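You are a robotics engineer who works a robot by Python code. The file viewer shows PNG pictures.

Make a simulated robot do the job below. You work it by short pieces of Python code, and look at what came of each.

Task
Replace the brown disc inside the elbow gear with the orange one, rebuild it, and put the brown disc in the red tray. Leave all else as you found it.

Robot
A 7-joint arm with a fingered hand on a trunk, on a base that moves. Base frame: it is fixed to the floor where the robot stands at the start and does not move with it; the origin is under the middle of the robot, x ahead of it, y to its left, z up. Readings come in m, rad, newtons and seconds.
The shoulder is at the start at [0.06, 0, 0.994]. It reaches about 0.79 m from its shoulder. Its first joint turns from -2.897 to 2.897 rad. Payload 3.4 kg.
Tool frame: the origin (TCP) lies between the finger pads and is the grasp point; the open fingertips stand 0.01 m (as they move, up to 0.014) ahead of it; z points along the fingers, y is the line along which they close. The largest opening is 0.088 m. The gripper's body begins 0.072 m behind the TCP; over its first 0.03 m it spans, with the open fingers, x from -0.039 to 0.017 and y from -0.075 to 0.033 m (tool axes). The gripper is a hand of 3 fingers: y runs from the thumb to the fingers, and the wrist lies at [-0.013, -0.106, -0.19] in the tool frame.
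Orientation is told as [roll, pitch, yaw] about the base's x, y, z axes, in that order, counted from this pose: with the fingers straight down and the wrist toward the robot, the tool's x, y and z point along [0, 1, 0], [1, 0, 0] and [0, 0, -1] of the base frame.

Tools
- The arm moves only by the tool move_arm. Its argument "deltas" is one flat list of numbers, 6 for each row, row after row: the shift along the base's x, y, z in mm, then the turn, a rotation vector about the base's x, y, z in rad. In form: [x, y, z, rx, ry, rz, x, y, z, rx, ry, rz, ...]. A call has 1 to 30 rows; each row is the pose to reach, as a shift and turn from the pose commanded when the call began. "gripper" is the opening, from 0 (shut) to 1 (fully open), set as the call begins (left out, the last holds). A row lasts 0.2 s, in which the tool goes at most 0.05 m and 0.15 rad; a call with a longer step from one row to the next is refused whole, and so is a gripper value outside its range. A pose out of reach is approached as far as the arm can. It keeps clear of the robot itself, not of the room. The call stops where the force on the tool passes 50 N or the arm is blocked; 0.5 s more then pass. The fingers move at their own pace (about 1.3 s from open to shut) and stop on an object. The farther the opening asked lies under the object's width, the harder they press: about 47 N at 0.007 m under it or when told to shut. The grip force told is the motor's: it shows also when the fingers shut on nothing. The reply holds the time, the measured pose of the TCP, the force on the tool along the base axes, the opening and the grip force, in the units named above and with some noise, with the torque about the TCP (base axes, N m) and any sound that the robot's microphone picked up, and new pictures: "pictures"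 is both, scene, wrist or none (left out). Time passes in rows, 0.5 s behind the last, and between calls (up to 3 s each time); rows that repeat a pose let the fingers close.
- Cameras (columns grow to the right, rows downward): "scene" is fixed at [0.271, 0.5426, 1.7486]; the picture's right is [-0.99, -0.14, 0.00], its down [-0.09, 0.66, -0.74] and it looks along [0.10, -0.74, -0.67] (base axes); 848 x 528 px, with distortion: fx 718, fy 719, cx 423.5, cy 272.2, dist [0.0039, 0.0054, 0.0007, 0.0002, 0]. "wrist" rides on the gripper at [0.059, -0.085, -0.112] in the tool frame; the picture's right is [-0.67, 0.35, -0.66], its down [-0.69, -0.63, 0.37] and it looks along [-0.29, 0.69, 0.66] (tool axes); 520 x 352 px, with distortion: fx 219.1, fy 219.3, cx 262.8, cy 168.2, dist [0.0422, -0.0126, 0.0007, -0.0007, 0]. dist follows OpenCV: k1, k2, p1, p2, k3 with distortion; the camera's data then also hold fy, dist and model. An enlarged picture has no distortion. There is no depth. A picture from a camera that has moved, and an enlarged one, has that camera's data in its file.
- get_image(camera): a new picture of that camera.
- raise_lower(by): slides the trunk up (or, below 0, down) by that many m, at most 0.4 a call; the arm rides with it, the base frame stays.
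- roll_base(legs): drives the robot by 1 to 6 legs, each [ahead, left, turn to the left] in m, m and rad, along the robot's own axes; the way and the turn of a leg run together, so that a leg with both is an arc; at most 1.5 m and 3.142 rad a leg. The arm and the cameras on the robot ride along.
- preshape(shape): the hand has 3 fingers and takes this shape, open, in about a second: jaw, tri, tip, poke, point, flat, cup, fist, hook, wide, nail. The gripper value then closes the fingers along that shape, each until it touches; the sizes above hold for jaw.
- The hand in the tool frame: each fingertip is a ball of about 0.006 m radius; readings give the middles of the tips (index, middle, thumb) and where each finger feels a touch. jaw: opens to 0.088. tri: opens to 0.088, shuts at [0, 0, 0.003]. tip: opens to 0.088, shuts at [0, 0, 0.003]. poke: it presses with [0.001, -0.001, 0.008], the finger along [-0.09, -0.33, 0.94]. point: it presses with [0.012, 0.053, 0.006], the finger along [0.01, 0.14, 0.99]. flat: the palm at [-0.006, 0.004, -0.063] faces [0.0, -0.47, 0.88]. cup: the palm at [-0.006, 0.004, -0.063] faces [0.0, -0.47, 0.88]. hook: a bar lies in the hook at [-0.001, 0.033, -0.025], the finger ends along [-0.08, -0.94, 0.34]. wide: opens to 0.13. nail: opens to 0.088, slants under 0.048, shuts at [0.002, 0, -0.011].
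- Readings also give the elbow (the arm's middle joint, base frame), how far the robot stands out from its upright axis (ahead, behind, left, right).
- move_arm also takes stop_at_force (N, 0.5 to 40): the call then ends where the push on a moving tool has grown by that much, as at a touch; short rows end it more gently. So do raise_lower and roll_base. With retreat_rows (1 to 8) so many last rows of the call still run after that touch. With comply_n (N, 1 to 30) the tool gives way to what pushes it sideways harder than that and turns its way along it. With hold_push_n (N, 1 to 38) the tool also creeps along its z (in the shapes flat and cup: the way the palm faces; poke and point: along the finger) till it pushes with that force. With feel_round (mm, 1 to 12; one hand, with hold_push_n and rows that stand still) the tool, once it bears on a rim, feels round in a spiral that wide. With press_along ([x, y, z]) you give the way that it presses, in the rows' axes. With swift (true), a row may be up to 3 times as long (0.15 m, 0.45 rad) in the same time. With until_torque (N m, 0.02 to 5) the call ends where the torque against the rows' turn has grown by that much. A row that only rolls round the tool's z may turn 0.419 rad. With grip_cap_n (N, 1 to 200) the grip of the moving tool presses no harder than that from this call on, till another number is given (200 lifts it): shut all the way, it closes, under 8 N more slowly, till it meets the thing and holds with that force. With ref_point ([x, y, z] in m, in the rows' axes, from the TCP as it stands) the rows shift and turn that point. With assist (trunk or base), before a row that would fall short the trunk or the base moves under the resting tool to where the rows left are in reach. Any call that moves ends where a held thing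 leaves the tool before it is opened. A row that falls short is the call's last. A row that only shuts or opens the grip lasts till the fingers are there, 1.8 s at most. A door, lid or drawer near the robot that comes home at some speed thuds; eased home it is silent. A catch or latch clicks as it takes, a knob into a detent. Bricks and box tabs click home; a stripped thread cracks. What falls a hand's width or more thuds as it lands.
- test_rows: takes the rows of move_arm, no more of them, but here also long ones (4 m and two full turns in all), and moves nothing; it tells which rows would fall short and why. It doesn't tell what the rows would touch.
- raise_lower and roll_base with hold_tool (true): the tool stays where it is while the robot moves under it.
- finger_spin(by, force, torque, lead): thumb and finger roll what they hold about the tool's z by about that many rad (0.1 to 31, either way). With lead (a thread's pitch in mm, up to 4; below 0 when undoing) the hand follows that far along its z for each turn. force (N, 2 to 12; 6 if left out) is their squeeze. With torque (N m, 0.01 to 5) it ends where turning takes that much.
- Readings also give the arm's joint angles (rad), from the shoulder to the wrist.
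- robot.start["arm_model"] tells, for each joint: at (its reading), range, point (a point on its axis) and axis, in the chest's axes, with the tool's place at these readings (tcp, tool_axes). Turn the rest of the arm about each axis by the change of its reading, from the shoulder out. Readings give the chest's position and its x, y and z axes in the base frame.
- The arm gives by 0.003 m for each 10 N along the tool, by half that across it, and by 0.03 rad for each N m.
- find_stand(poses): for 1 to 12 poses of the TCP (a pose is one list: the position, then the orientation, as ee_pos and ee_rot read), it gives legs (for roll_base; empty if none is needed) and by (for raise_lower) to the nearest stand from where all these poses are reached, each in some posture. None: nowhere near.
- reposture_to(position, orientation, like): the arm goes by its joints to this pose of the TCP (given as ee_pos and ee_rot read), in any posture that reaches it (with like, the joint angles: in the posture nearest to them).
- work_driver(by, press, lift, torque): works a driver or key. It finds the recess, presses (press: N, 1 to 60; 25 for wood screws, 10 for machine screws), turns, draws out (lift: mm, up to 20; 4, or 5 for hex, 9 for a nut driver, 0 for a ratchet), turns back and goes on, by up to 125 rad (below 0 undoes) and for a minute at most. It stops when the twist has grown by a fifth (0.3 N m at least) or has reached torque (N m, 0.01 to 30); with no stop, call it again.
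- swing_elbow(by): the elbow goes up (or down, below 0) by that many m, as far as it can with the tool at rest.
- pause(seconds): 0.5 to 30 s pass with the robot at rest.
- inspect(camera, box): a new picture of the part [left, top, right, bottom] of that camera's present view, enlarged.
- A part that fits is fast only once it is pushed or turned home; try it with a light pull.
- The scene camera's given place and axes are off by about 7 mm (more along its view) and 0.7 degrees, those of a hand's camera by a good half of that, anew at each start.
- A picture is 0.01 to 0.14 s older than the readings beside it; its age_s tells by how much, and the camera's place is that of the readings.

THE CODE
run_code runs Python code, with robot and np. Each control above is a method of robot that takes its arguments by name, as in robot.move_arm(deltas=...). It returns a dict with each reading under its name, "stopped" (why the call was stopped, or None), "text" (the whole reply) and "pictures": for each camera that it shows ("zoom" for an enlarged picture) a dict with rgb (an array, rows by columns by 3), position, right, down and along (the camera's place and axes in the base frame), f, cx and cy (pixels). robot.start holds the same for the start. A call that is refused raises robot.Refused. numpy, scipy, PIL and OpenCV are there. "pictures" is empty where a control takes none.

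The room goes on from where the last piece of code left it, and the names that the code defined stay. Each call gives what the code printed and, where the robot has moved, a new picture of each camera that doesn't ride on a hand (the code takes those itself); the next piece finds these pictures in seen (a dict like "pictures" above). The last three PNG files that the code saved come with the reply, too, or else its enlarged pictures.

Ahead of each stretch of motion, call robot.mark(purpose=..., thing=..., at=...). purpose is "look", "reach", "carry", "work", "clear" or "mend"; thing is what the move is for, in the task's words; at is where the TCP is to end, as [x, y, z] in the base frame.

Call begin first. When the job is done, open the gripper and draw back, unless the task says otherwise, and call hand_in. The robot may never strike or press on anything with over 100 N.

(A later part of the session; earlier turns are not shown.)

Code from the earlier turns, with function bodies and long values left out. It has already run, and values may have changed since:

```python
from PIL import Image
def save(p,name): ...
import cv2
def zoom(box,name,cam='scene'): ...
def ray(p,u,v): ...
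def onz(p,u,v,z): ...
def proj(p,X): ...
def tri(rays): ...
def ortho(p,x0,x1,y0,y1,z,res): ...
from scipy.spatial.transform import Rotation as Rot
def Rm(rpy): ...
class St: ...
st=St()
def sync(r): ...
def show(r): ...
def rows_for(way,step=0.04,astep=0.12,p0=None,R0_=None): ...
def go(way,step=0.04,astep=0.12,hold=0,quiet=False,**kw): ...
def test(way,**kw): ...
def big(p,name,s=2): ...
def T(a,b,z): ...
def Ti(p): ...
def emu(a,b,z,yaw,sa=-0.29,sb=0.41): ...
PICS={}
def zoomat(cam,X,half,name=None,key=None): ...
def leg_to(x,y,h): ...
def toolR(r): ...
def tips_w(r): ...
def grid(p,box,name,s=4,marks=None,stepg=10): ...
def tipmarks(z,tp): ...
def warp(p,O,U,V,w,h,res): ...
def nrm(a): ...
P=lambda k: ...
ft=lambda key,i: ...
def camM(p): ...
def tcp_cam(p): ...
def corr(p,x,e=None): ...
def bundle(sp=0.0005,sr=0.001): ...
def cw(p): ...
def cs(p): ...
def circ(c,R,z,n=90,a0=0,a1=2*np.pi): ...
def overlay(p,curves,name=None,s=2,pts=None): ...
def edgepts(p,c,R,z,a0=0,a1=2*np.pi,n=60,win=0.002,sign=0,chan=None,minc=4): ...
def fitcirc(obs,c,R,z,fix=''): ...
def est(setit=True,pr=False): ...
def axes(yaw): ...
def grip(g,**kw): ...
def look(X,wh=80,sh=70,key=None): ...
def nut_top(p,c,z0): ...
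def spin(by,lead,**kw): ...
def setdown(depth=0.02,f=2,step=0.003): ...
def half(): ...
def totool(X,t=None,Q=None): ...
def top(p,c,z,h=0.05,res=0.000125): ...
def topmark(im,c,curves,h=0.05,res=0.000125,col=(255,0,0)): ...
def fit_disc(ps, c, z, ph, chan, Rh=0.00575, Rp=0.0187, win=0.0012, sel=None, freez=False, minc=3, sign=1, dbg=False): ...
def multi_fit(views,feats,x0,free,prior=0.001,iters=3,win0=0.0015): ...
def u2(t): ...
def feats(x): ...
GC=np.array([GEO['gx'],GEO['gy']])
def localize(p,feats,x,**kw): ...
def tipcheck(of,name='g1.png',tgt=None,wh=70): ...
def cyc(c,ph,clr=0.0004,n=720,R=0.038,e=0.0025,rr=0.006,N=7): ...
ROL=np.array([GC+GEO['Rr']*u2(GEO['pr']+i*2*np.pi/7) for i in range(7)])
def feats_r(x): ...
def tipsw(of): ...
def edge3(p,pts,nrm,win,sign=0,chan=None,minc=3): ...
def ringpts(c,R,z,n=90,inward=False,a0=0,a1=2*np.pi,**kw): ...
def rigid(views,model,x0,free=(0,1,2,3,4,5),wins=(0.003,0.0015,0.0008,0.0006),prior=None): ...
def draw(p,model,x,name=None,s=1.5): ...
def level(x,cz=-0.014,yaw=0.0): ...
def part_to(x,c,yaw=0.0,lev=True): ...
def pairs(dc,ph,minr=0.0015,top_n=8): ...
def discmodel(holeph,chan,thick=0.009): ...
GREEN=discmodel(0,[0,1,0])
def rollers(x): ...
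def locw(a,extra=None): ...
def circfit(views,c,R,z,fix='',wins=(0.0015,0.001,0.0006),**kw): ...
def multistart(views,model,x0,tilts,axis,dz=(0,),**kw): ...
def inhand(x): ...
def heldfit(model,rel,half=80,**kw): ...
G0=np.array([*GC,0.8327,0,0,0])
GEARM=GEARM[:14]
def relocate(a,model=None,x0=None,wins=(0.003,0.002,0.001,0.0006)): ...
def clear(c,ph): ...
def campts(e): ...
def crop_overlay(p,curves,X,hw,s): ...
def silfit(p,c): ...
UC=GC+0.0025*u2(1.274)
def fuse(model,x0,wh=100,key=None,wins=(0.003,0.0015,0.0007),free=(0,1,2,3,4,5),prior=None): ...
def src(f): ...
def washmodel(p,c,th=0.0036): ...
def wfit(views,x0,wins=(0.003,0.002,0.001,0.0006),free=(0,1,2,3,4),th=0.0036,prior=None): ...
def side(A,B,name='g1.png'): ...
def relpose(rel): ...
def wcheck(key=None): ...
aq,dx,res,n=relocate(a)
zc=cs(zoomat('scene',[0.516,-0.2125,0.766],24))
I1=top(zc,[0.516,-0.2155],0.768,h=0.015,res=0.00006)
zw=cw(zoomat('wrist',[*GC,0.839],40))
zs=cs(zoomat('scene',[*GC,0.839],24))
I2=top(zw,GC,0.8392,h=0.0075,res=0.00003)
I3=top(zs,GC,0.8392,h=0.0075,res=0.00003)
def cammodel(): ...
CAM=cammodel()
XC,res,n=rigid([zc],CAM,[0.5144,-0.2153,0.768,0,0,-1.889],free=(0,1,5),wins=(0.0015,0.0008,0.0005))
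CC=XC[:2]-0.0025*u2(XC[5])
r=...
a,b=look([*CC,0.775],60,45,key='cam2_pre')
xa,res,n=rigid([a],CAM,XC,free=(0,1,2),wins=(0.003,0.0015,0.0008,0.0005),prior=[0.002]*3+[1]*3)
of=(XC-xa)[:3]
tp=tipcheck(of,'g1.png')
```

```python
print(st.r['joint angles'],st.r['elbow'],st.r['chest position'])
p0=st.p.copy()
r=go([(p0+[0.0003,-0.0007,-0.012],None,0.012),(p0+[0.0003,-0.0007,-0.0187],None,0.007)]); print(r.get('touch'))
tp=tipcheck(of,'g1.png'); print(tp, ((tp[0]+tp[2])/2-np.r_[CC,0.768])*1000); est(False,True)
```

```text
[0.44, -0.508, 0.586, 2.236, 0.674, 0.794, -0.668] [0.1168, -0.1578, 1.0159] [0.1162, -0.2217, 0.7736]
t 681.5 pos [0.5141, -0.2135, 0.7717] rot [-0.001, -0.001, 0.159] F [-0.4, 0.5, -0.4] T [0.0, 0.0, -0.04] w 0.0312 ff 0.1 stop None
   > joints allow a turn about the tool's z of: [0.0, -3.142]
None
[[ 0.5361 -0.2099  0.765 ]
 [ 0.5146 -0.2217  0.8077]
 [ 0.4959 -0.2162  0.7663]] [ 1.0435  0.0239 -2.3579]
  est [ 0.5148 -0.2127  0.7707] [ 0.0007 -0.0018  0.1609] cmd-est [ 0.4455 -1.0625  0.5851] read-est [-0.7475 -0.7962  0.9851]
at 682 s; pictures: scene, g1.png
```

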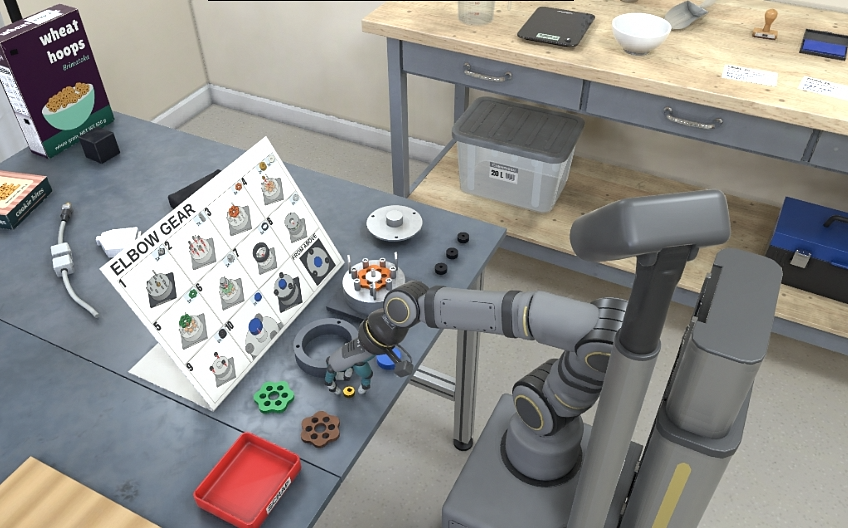

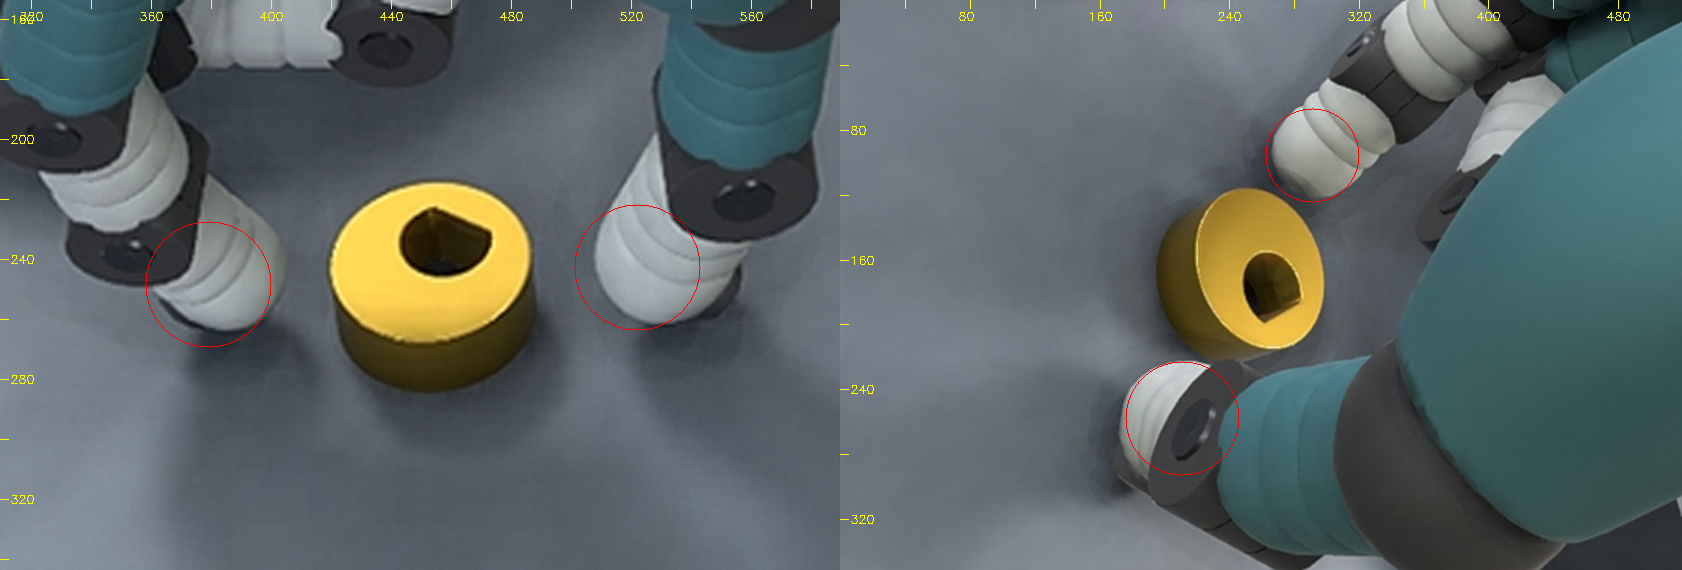

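```python
r=go([(st.p,None)],gripper=0.0,grip_cap_n=3.5,hold=2); print(r['fingertips'],r.get('touch'))
robot.mark(purpose='carry',thing='brass cam',at=[UC[0],UC[1],0.833])
p0=st.p.copy()
r=go([(p0+[0,0,0.008],None,0.008),(p0+[0,-0.008,0.035],None,0.015)]); print(r['fingertips'],r.get('touch'))
t,Q=est(False,True)
a,b=look(t-[0,0,0.004],50,35,key='cam2_up')
x0=XC+np.r_[st.p-p0,0,0,0]
xs,res,n=rigid([a],CAM,x0-np.r_[of,0,0,0],wins=(0.003,0.0015,0.0008,0.0005)); print(xs,res,n)
xb_,res,n=rigid([b],CAM,x0,wins=(0.003,0.0015,0.0008,0.0005),prior=[0.002]*3+[1]*3); print(xb_,res,n)
side(draw(a,CAM,xs,None,1.5),draw(b,CAM,xb_,None,1))
```

```text
t 683.3 pos [0.5141, -0.2135, 0.772] rot [-0.001, -0.001, 0.159] F [-0.1, -0.1, 1.2] T [-0.04, 0.01, -0.02] w 0.0144 ff 3.4 stop None
   > mean force: [0.07, 0.06, 0.13]
   > touch: [[0.0002, 0.0097, 0.0036], -, [-0.0002, -0.0094, 0.0027]]
   > joints allow a turn about the tool's z of: [0.0, -3.142]
[[0.0, 0.0141, 0.0041], [-0.0067, -0.0032, -0.044], [-0.0001, -0.0144, 0.0034]] [[0.0002, 0.0097, 0.0036], None, [-0.0002, -0.0094, 0.0027]]
t 684.4 pos [0.5153, -0.223, 0.8052] rot [-0.001, -0.001, 0.158] F [-0.7, -0.5, -0.4] T [-0.01, -0.01, -0.01] w 0.0141 ff 2.7 stop None
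   > touch: [[0.0, 0.0094, 0.0036], -, [0.0001, -0.0094, 0.0027]]
   > joints allow a turn about the tool's z of: [0.0, -2.443]
[[0.0, 0.0141, 0.0041], [-0.0065, -0.0027, -0.0453], [-0.0001, -0.0144, 0.0034]] [[0.0, 0.0094, 0.0036], None, [0.0001, -0.0094, 0.0027]]
  est [ 0.5143 -0.2222  0.8067] [ 0.0004 -0.0021  0.1596] cmd-est [ 0.9739  0.3979 -0.355 ] read-est [ 0.9809 -0.8358 -1.455 ]
[ 0.5103 -0.2235  0.8078  0.0142  0.0235 -1.8821] 0.04012995617613466 86
[ 0.5137 -0.2243  0.8035 -0.0209  0.0179 -1.9213] 0.042940141139535815 108
at 684 s; pictures: scene, look.png, g1.png
```

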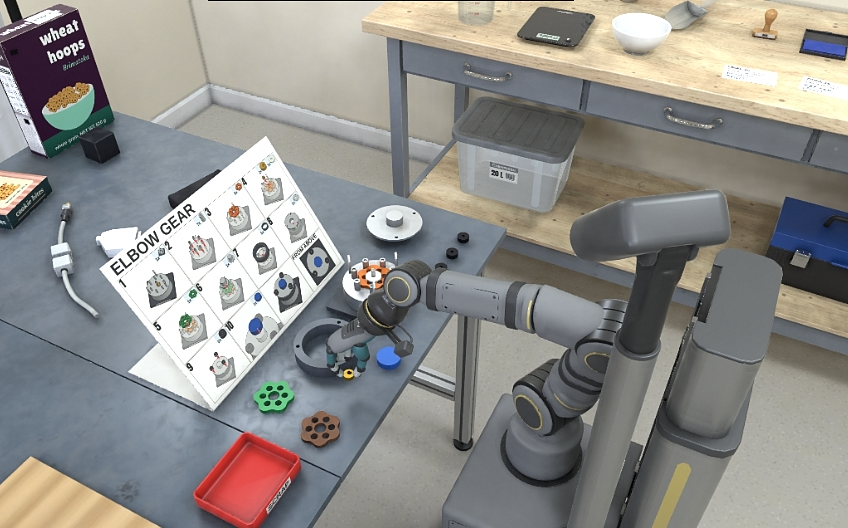

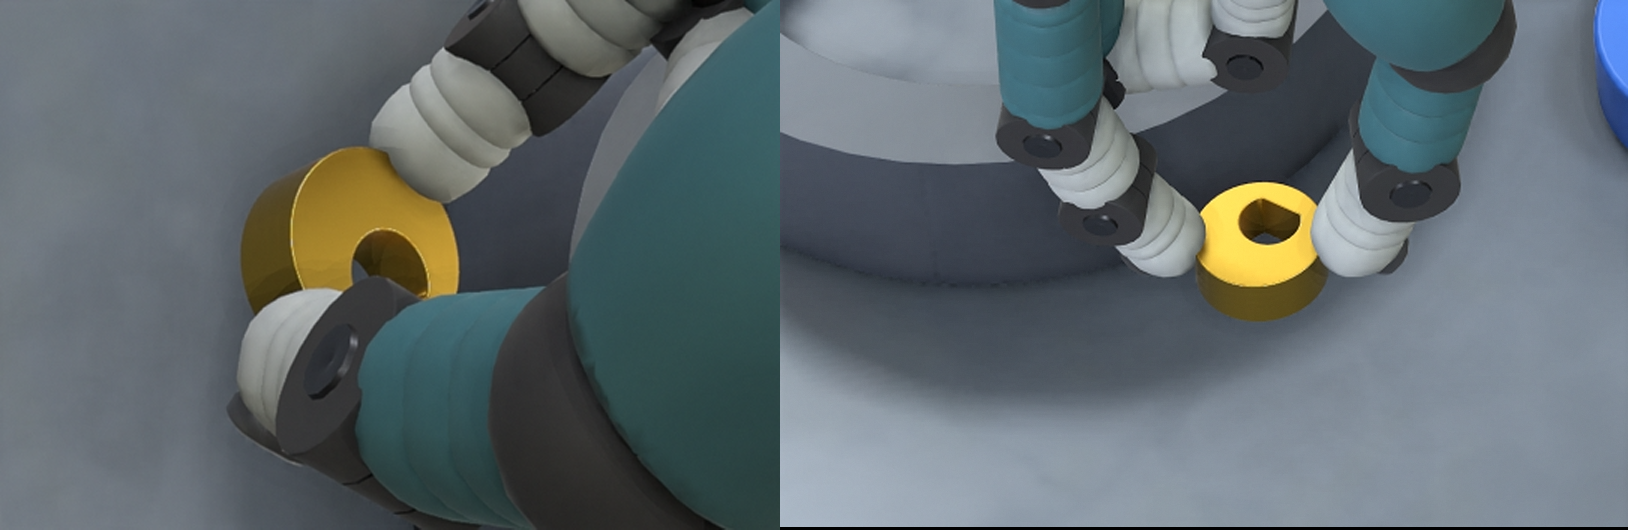

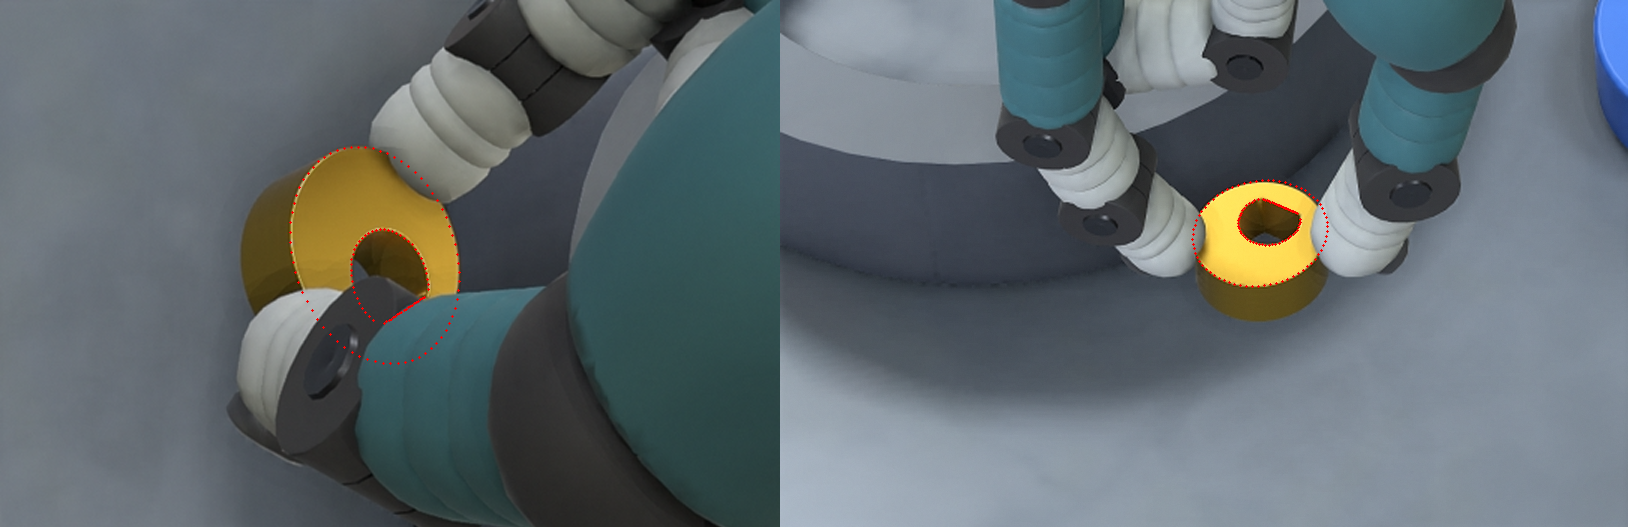

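```python
CAM[0]=ringpts([-0.0025,0],0.00935,0,70,sign=-1,chan=(0.7,0.5,-0.9),minc=5)
xc=xb_.copy(); xc[3:5]=0; xc[5]=-1.895
pt,Rt=part_to(xc,[GC[0],GC[1],0.8545],yaw=-1.868-xc[5]); print(pt,Rt.as_euler('xyz'))
way=[([0.5155,-0.27,0.85],None,0.03),([0.5155,-0.36,0.881],Rt,0.035),([pt[0],pt[1]+0.018,0.879],Rt,0.03),([pt[0],pt[1],0.868],Rt,0.015),(pt,Rt,0.01)]
r=go(way); print(r['fingertips'],r.get('touch'))
def ccheck(x0,key=None):
    a,b=look([*GC,0.838],85,40,key=key)
    aq,dx,res,n=relocate(a); print('  wrist off',dx*1000,res,n)
    xb,res,n=rigid([b],CAM,x0,wins=(0.003,0.0015,0.0008),prior=[0.002]*3+[0.1]*3); print('  scene',xb,res,n)
    a2=cw(zoomat('wrist',x0[:3],45)); a2['position']=a2['position']+dx
    x,res,n=rigid([a2,b],CAM,xb,wins=(0.002,0.001,0.0005)); print('  fused',x,res,n,'rel GC',(x[:2]-GC)*1000)
    sh=[circ(GC,0.004,0.8392,30)]
    R=(Rot.from_rotvec([x[3],x[4],0])*Rot.from_rotvec([0,0,x[5]])).as_matrix(); cv=[m[0]@R.T+x[:3] for m in CAM]
    side(overlay(a2,cv+sh+[m_[0]+G0[:3] for m_ in GEARM[:7]],None,1.5),overlay(b,cv+sh,None,1))
    return x
xc=ccheck(np.r_[GC,0.8545,0,0,-1.868],'cam2_over')
```

```text
[ 0.5159 -0.445   0.8573] [0.    0.    0.187]
t 687.6 pos [0.5154, -0.4458, 0.8571] rot [0.001, -0.003, 0.19] F [-1.4, -0.5, -1.4] T [-0.03, -0.02, 0.01] w 0.0131 ff 3.9 stop None
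   > touch: [[-0.0004, 0.0101, 0.0037], -, [-0.0002, -0.0091, 0.0041]]
   > joints allow a turn about the tool's z of: [2.618, -1.222]
[[0.0, 0.0141, 0.0041], [-0.0065, -0.0027, -0.0453], [-0.0012, -0.013, 0.0021]] [[-0.0004, 0.0101, 0.0037], None, [-0.0002, -0.0091, 0.0041]]
  wrist off [ 1.3914 -0.2211 -1.1113] 0.05790075720855188 192
  scene [ 0.5157 -0.4479  0.8545 -0.0354 -0.0171 -1.8417] 0.06787903449012589 111
  fused [ 0.5158 -0.4485  0.854  -0.0342 -0.0104 -1.8169] 0.11651403704383964 183 rel GC [ 1.3725 -0.8675]
at 688 s; pictures: scene, look.png, g1.png
```

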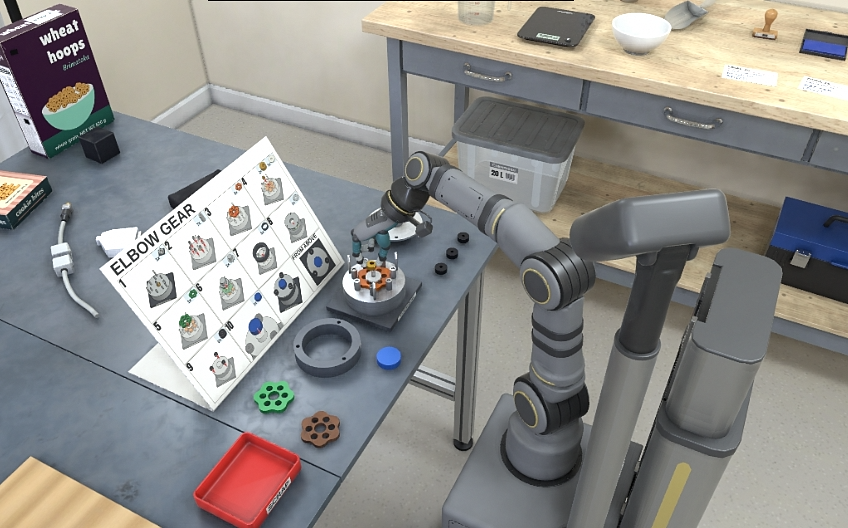

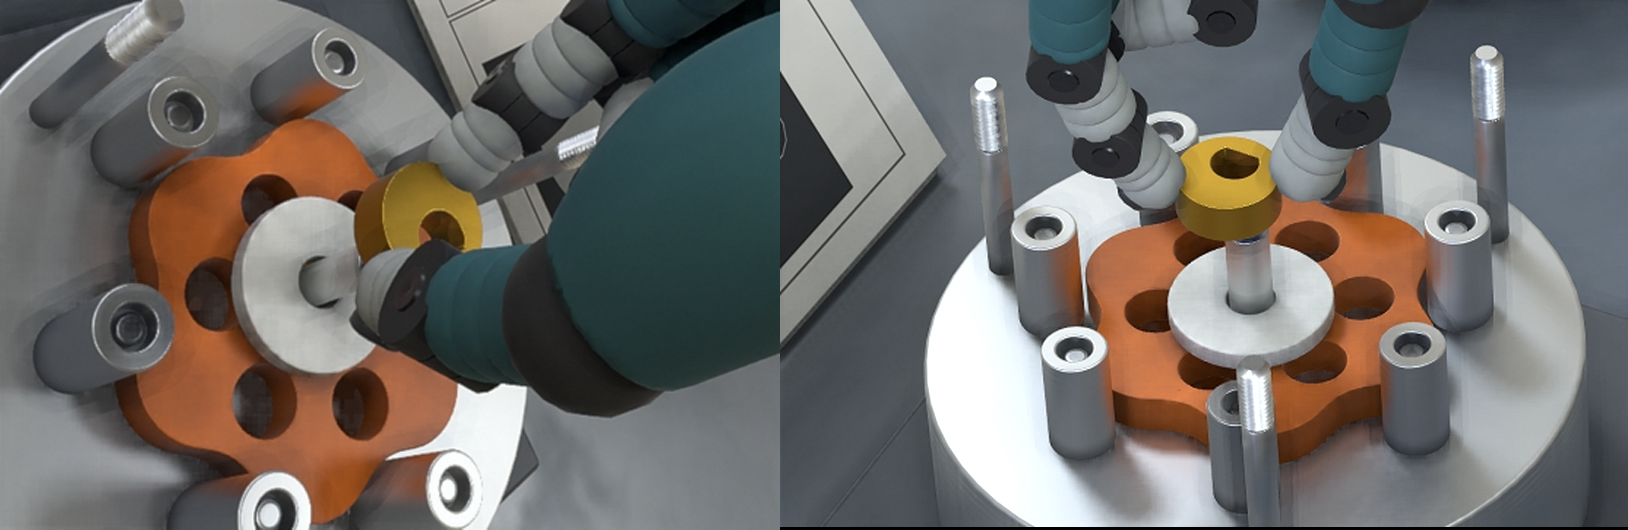

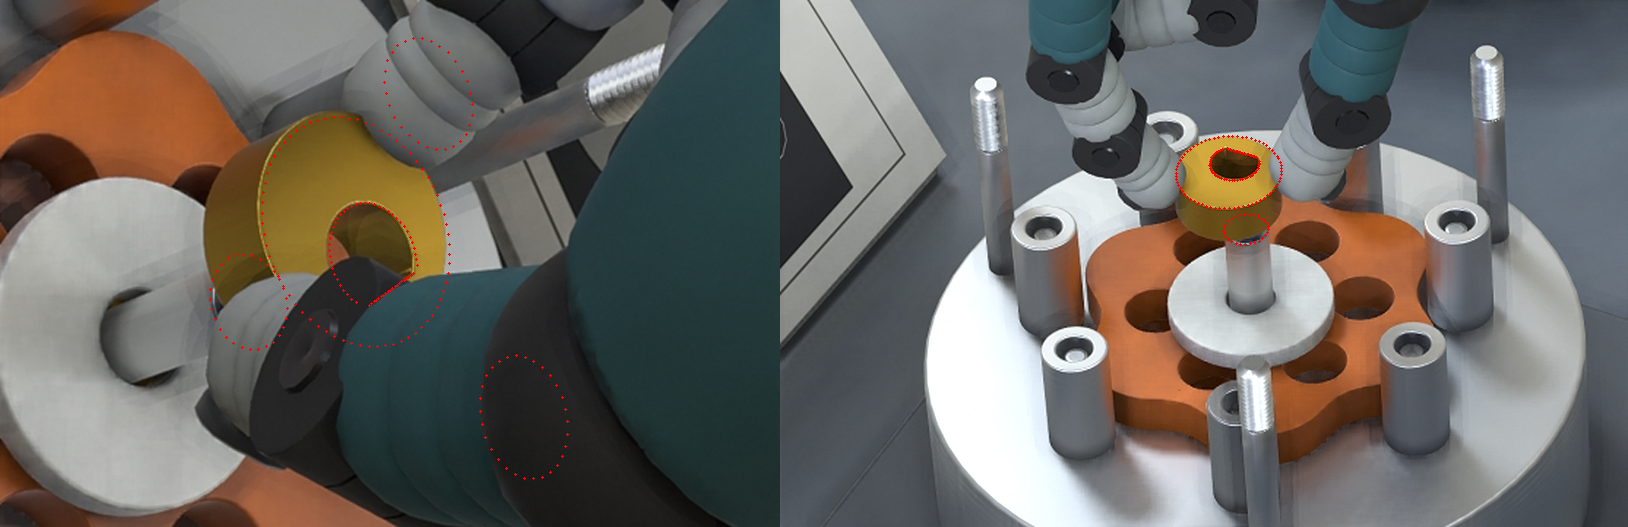

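```python
robot.mark(purpose='work',thing='brass cam',at=[UC[0],UC[1],0.833])
p1,R1=part_to(xc,[GC[0],GC[1],0.8488],yaw=-0.04)
r=go([(p1+[0,0,0.002],R1,0.004),(p1,R1,0.002)]); print(r['fingertips'],r.get('touch'))
xc=ccheck(np.r_[GC,0.8488,0,0,-1.868],'cam2_over2')
```

```text
t 688.4 pos [0.514, -0.4466, 0.8523] rot [0.036, 0.002, 0.143] F [-0.7, 0.3, 0.1] T [-0.01, -0.02, -0.03] w 0.0131 ff 3.5 stop None
   > touch: [[0.0005, 0.0094, 0.0036], -, [0.0006, -0.0092, 0.0041]]
   > joints allow a turn about the tool's z of: [2.618, -1.396]
[[0.0, 0.0141, 0.0041], [-0.0065, -0.0027, -0.0453], [-0.0012, -0.013, 0.0021]] [[0.0005, 0.0094, 0.0036], None, [0.0006, -0.0092, 0.0041]]
  wrist off [ 0.8279  1.0611 -1.8282] 0.07796528348485293 202
  scene [ 0.5139 -0.4481  0.8485 -0.003  -0.0051 -1.8854] 0.06809035938948327 112
  fused [ 0.5138 -0.4477  0.849  -0.0011 -0.0108 -1.8587] 0.0966970421782884 198 rel GC [-0.5963 -0.0675]
at 688 s; pictures: scene, look.png, g1.png
```

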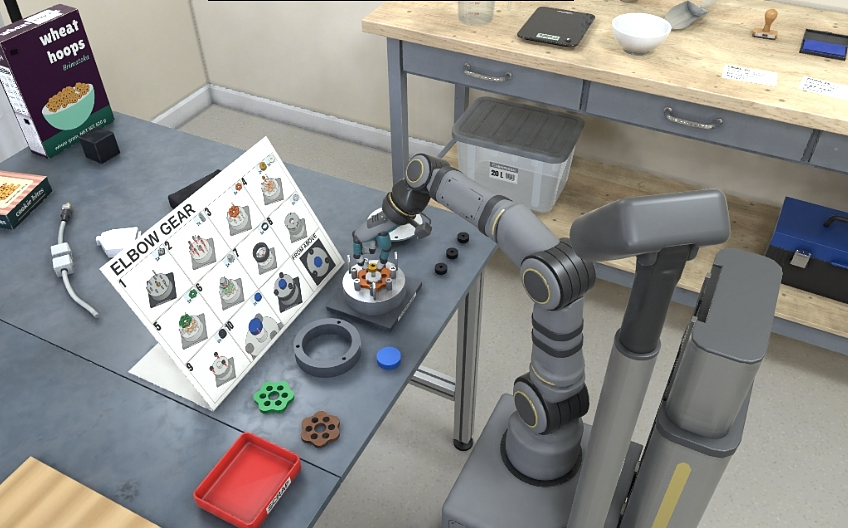

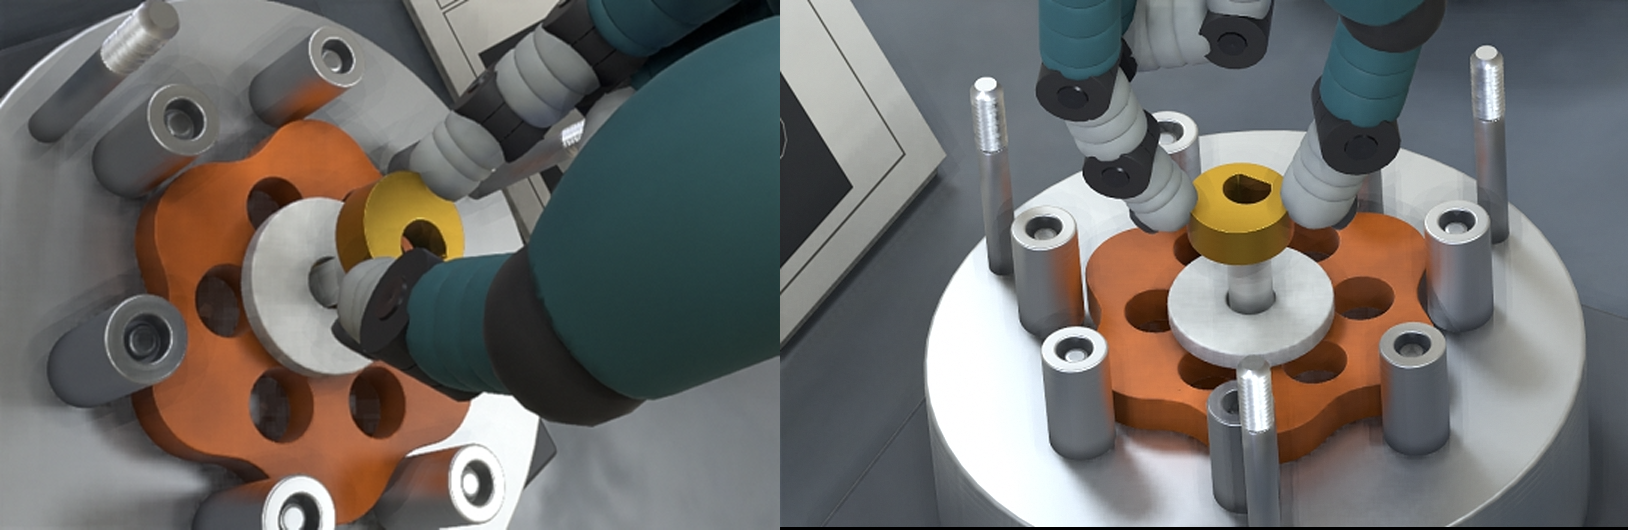

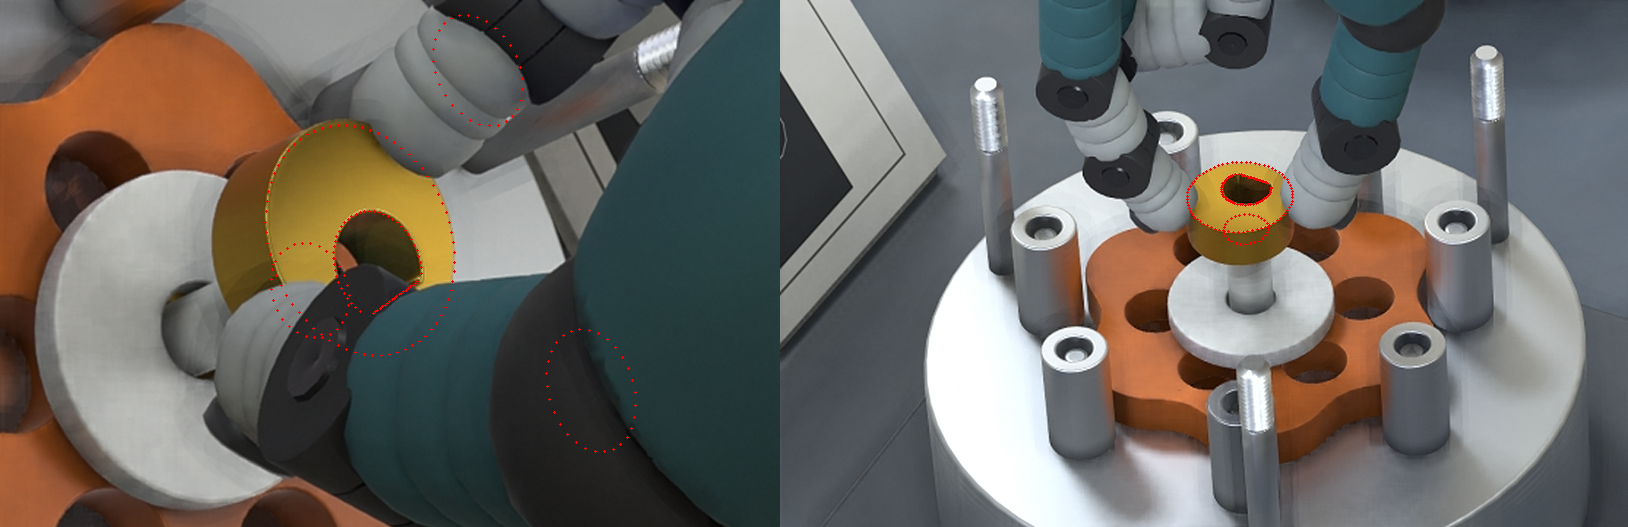

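```python
p0=st.p.copy()
r=go([(p0+[0.0005,0,-0.001],None,0.0012),(p0+[0.0005,0,-0.0048],None,0.001)],stop_at_force=1.6); print(r['fingertips'],r.get('touch'))
xc=ccheck(np.r_[GC,0.845,0,0,-1.868],'cam2_in1')
```

```text
t 689.8 pos [0.5159, -0.446, 0.8464] rot [0.034, 0.003, 0.144] F [0.1, -1.0, 0.1] T [0.01, 0.03, -0.03] w 0.013 ff 3.1 stop None
   > touch: [[0.0003, 0.0096, 0.0034], -, [-0.0001, -0.0087, 0.0027]]
   > joints allow a turn about the tool's z of: [2.618, -1.396]
[[0.0, 0.0141, 0.0041], [-0.0065, -0.0027, -0.0453], [0.0, -0.0137, 0.0042]] [[0.0003, 0.0096, 0.0034], None, [-0.0001, -0.0087, 0.0027]]
  wrist off [ 1.3269 -0.0848 -1.0775] 0.07094849566176287 189
  scene [ 0.5144 -0.4472  0.8441 -0.0988  0.0052 -1.9039] 0.06706110668930343 111
  fused [ 0.5145 -0.4472  0.8442 -0.0988 -0.0076 -1.8842] 0.08636027938013768 191 rel GC [0.0958 0.4305]
at 690 s; pictures: scene, look.png, g1.png
```

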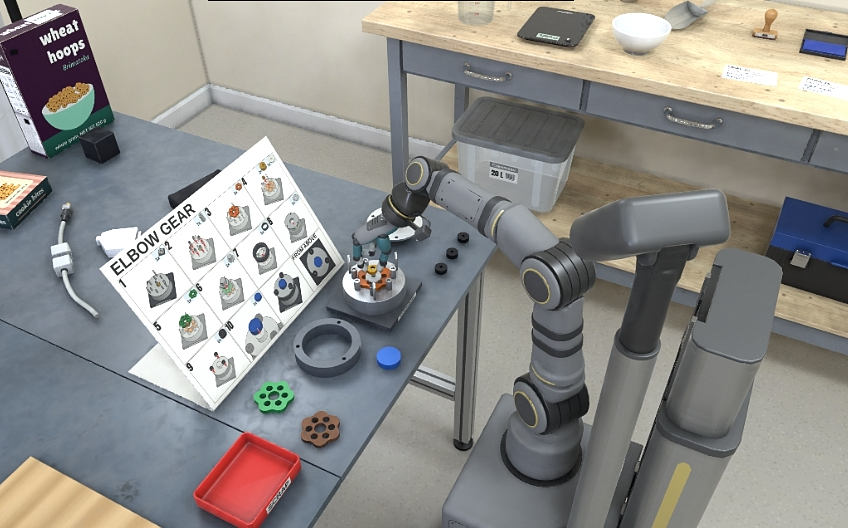

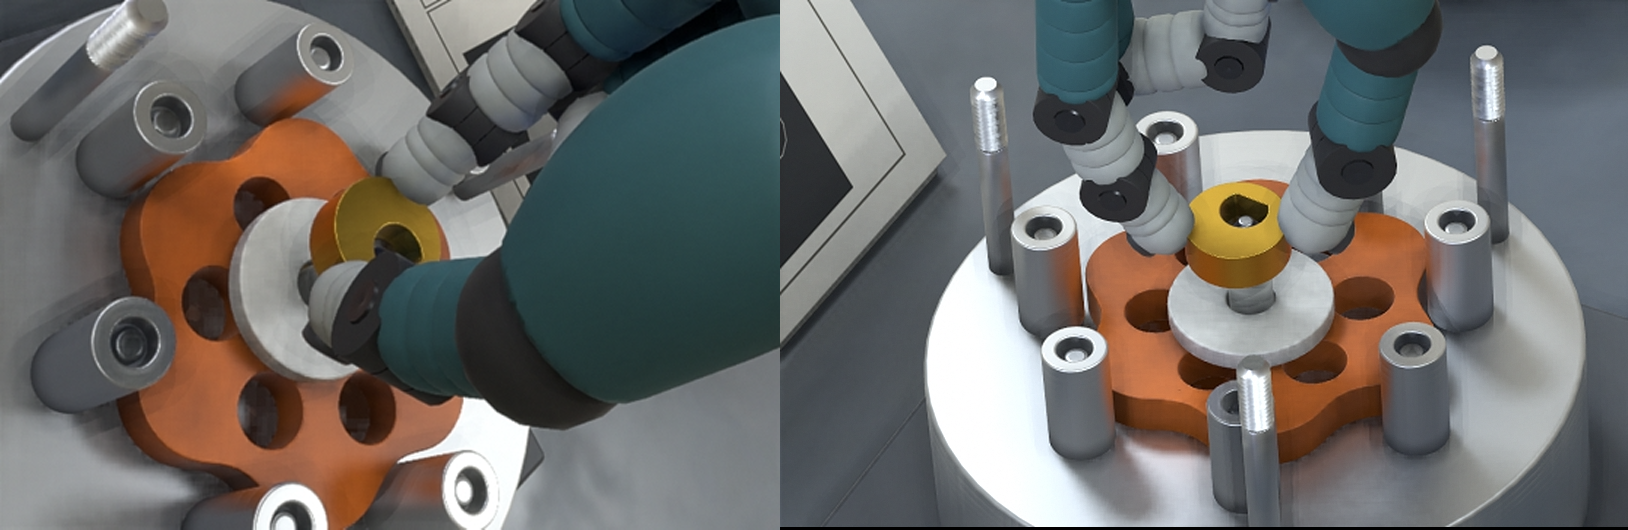

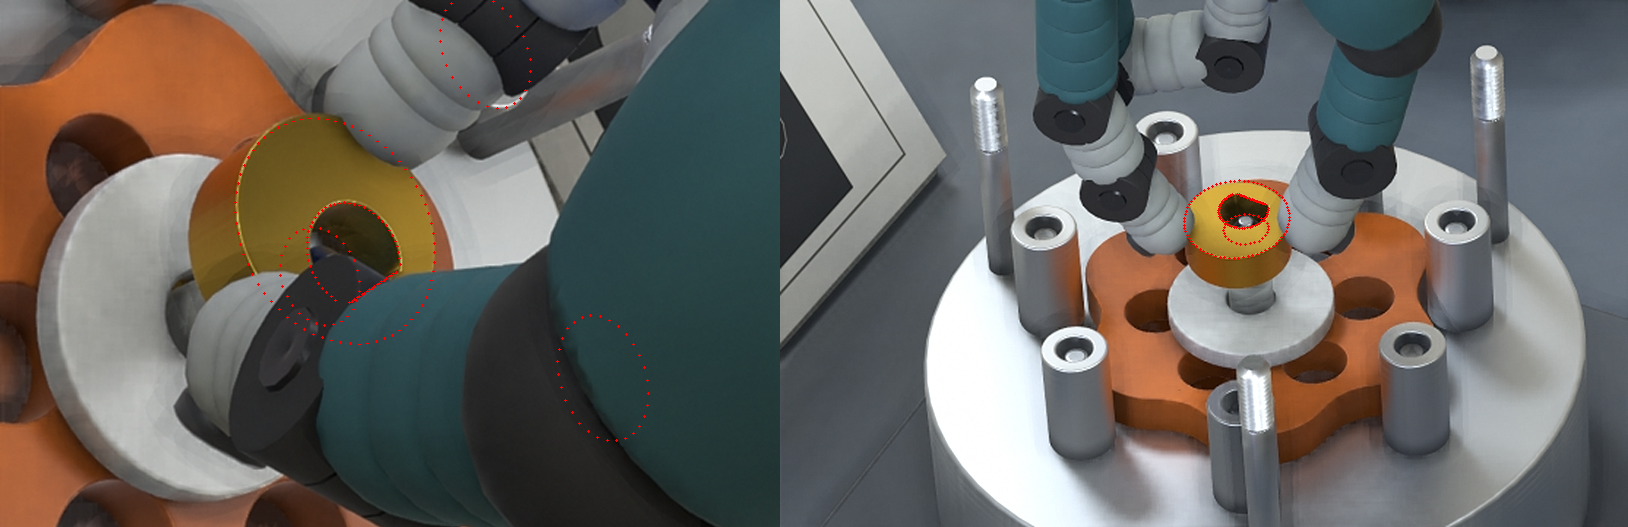

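```python
p0=st.p.copy()
r=go([(p0+[0,-0.0005,-0.003],None,0.002),(p0+[0,-0.0005,-0.0133],None,0.003)],stop_at_force=2.2); print(r['fingertips'],r.get('touch'))
xc=ccheck(np.r_[GC,0.8315,0,0,-1.868],'cam2_in2'); est(False,True)
```

```text
t 691.6 pos [0.5161, -0.4459, 0.8334] rot [0.034, 0.003, 0.144] F [-1.2, -1.4, 1.4] T [-0.02, 0.03, 0.02] w 0.0127 ff 3.1 stop None
   > touch: [[-0.0008, 0.0092, 0.0028], -, [0.0004, -0.0097, 0.0032]]
   > joints allow a turn about the tool's z of: [2.618, -1.396]
[[0.0001, 0.0137, 0.0044], [-0.0065, -0.0027, -0.0453], [0.0, -0.0137, 0.0042]] [[-0.0008, 0.0092, 0.0028], None, [0.0004, -0.0097, 0.0032]]
  wrist off [ 1.6388 -0.3407 -2.1125] 0.06470875234903042 188
  scene [ 0.5146 -0.4476  0.8314 -0.0989  0.0267 -1.8822] 0.040039622285195864 69
  fused [ 0.5145 -0.447   0.8319 -0.0835  0.0356 -1.9465] 0.08162133141584924 104 rel GC [0.0807 0.6299]
  est [ 0.5149 -0.4444  0.8344] [0.0367 0.0005 0.1441] cmd-est [ 0.3007 -0.3958 -0.1911] read-est [ 1.1644 -1.5152 -0.9654]
at 692 s; pictures: scene, look.png, g1.png
```

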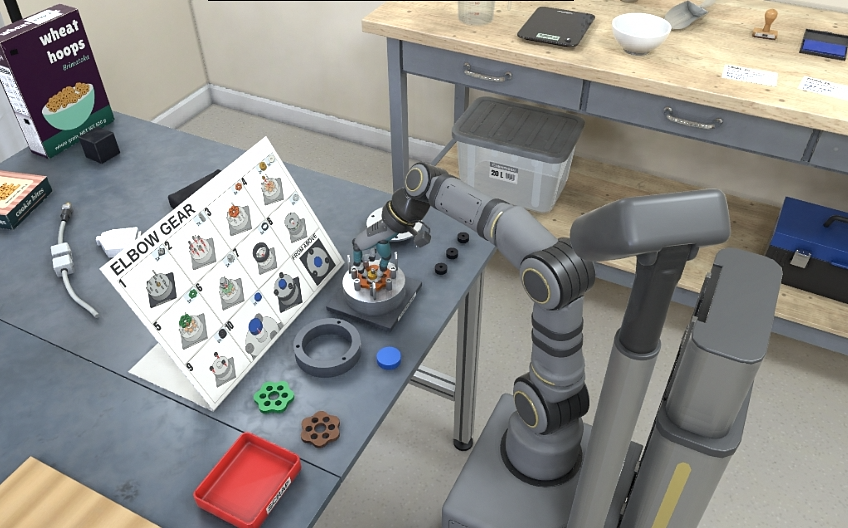

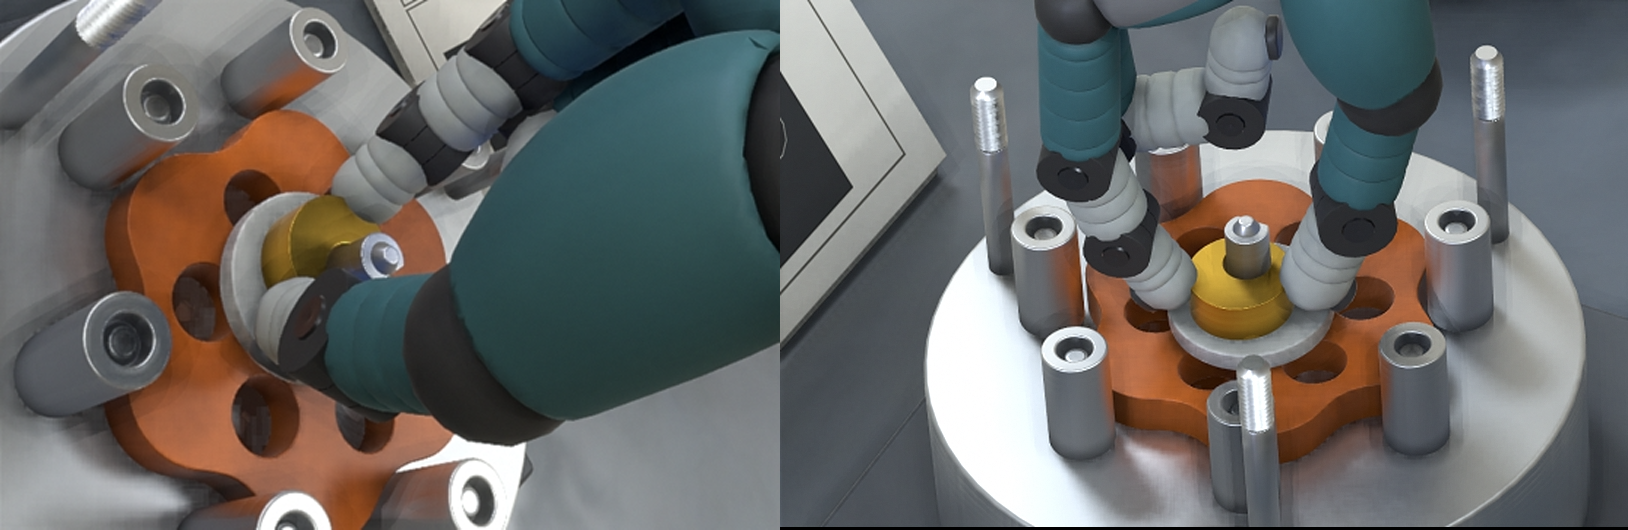

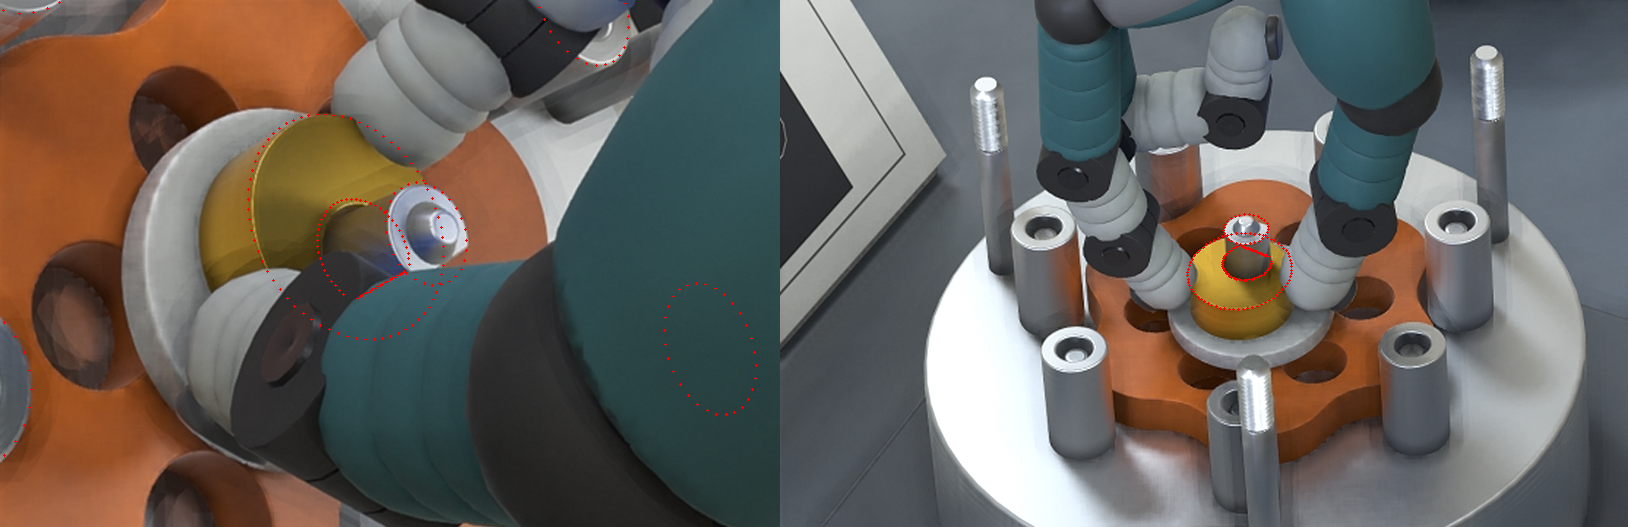

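```python
zg=cs(zoomat('scene',[0.640,-0.185,0.766],36))
XG,res,n=rigid([zg],GREEN,[0.640,-0.187,0.768,0,0,0.188],free=(0,1,5),wins=(0.004,0.002,0.001,0.0006)); print(XG,res,n)
draw(zg,GREEN,XG,'g2.png',1)
for ph in (0.19,0.21,0.22,0.232,0.25): print(ph,clear(UC,ph)*1000)
for yaw in (0.15,0.17,0.19,0.21):
  for off in (0.002,0.003,0.004):
    tx,ty=axes(yaw); c=np.r_[UC,0]+off*tx
    out=[]
    for s in (1,-1):
        out.append(min(np.min(np.linalg.norm(ROL-(c+s*d*ty)[:2],axis=1))-0.012 for d in np.linspace(0.0375,0.045,6))*1000)
    print(yaw,off,np.round(out,1))
print(PICS['green_down'][-1]['ee_pos'],PICS['green_free'][-1]['fingertips'],PICS['green_free'][-1]['grip_width'],PICS['green_free'][-1].get('touch'))
side(PICS['green_down'][1]['rgb'],PICS['green_free'][1]['rgb'])
```

```text
[ 0.6401 -0.186   0.768   0.      0.      0.1845] 0.0690351461948846 330
0.19 [ 0.6261  0.914   0.7185  0.402   0.0811 -0.1411 -0.0777]
0.21 [0.523  0.6154 0.5221 0.3784 0.2358 0.1396 0.1857]
0.22 [0.4371 0.4678 0.4302 0.3731 0.3185 0.2833 0.3045]
0.232 [0.3121 0.2932 0.3244 0.3729 0.4238 0.458  0.4307]
0.25 [0.0929 0.0355 0.1768 0.3847 0.5925 0.7244 0.5732]
0.15 0.002 [0.7 0.8]
0.15 0.003 [1.7 1.8]
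0.15 0.004 [2.7 2.8]
0.17 0.002 [1.5 0. ]
0.17 0.003 [2.5 1. ]
0.17 0.004 [3.5 2. ]
0.19 0.002 [ 2.2 -0.8]
0.19 0.003 [3.2 0.2]
0.19 0.004 [4.2 1.2]
0.21 0.002 [ 3.  -1.5]
0.21 0.003 [ 3.9 -0.5]
0.21 0.004 [4.9 0.5]
[0.6399, -0.1814, 0.7696] [[0.0005, 0.0438, 0.0036], [-0.0081, -0.0031, -0.041], [-0.0006, -0.0454, 0.0032]] 0.0772 None
at 692 s; pictures: g2.png, g1.png
```

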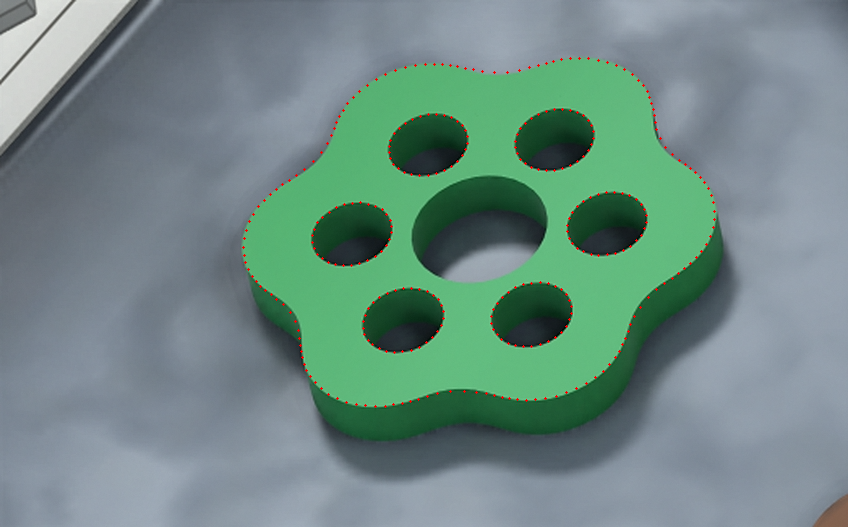

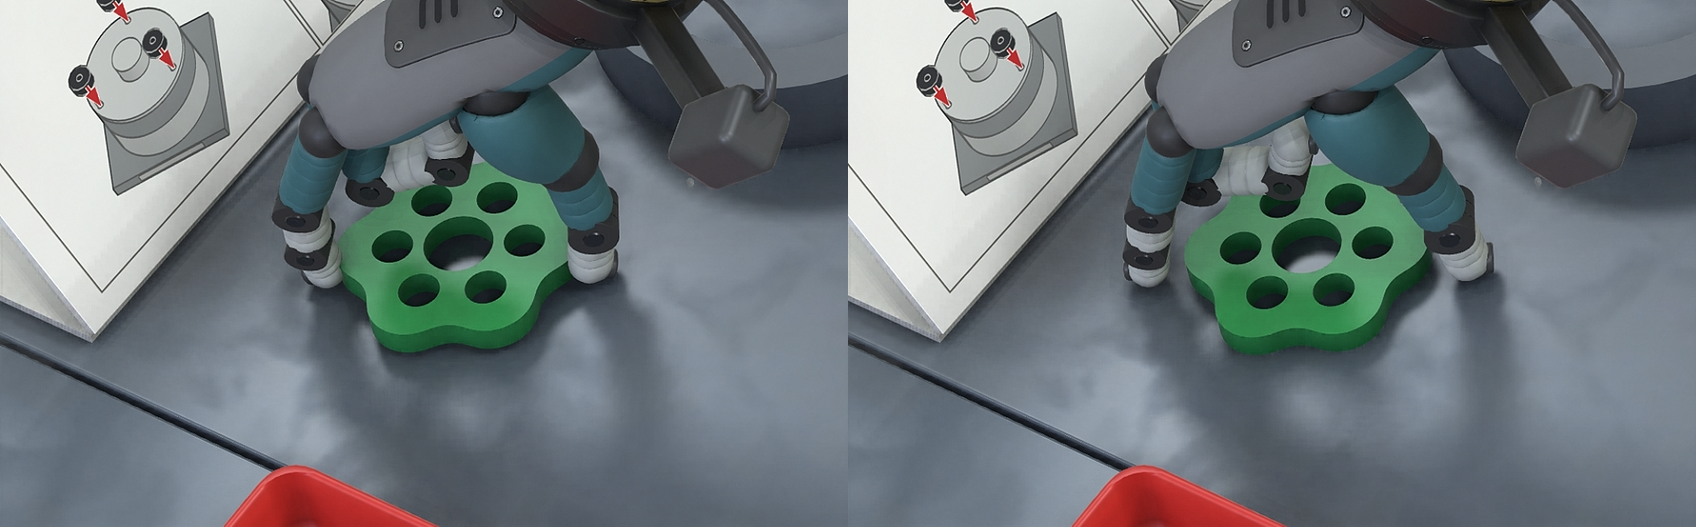

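```python
robot.mark(purpose='clear',thing='brass cam',at=[0.515,-0.444,0.862])
p0=st.p.copy()
r=go([(p0+[0,0,0.0005],None)],gripper=0.30,hold=1); print(r['fingertips'],r.get('touch'))
r=go([(p0+[0,0,0.01],None,0.01),(p0+[0,0.002,0.036],[0,0,0.14],0.02)],quiet=True)
yg=0.125; tx,ty=axes(yg); PG=np.r_[XG[:2],0]+0.003*tx
robot.mark(purpose='reach',thing='green disc',at=[PG[0],PG[1],0.771])
print(Ti(PG+0.055*ty))
r=go([([0.53,-0.40,0.882],[0,0,yg],0.03),([0.575,-0.29,0.865],None,0.04),([0.628,-0.20,0.825],None,0.035),([PG[0],PG[1],0.79],None,0.02)],gripper=0.88,grip_cap_n=6)
print(r['fingertips']); t,Q=est(False,True)
zs=cs(zoomat('scene',[*GC,0.83],24)); xq,res,n=rigid([zs],CAM[:1],np.r_[GC,0.8311,0,0,-1.868],free=(0,2),wins=(0.002,0.001,0.0005)); print('cam',xq,res,n); draw(zs,CAM,xq,'g2.png',1)
a,b=look([*XG[:2],0.775],90,55,key='green2_pre')
xa,res,n=rigid([a],GREEN,XG,free=(0,1,2),wins=(0.004,0.002,0.001,0.0006)); of=(XG-xa)[:3]; print(of*1000,res,n)
tp=tipcheck(of,'g1.png'); d=(tp[0]+tp[2])/2-XG[:3]; print(tp, d*1000, d@tx*1000, d@ty*1000)
```

```text
t 692.9 pos [0.5157, -0.4464, 0.8333] rot [0.034, 0.003, 0.144] F [0.2, 0.3, 0.3] T [0.01, 0.03, 0.01] w 0.0236 ff 0.1 stop None
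   > joints allow a turn about the tool's z of: [2.618, -1.396]
[[0.0005, 0.0186, 0.005], [-0.0069, -0.0027, -0.0429], [0.0, -0.0195, 0.0022]] None
[0.2405 0.637  0.    ]
t 697.5 pos [0.6397, -0.184, 0.7886] rot [-0.001, -0.001, 0.127] F [-0.1, 1.4, 0.2] T [-0.01, 0.01, 0.01] w 0.0749 ff 0.1 stop None
   > joints allow a turn about the tool's z of: [1.92, -1.92]
[[0.0003, 0.0438, 0.0032], [-0.0061, -0.0032, -0.04], [0.0002, -0.0454, 0.0021]]
  est [ 0.6392 -0.1823  0.79  ] [-0.0026 -0.0008  0.1262] cmd-est [ 0.5547 -0.7046 -0.0268] read-est [ 0.5179 -1.6915 -1.4268]
cam [ 0.5145 -0.4476  0.831   0.      0.     -1.868 ] 0.01844486615371066 24
[ 0.4612 -0.2917 -2.0474] 0.033980318952907346 268
[[ 0.6831 -0.1768  0.7848]
 [ 0.6372 -0.189   0.828 ]
 [ 0.5946 -0.1881  0.7858]] [-1.2895  3.5302 17.3281] 3.663447678787423 -0.8393232484292026
at 698 s; pictures: scene, g2.png, look.png, g1.png
```

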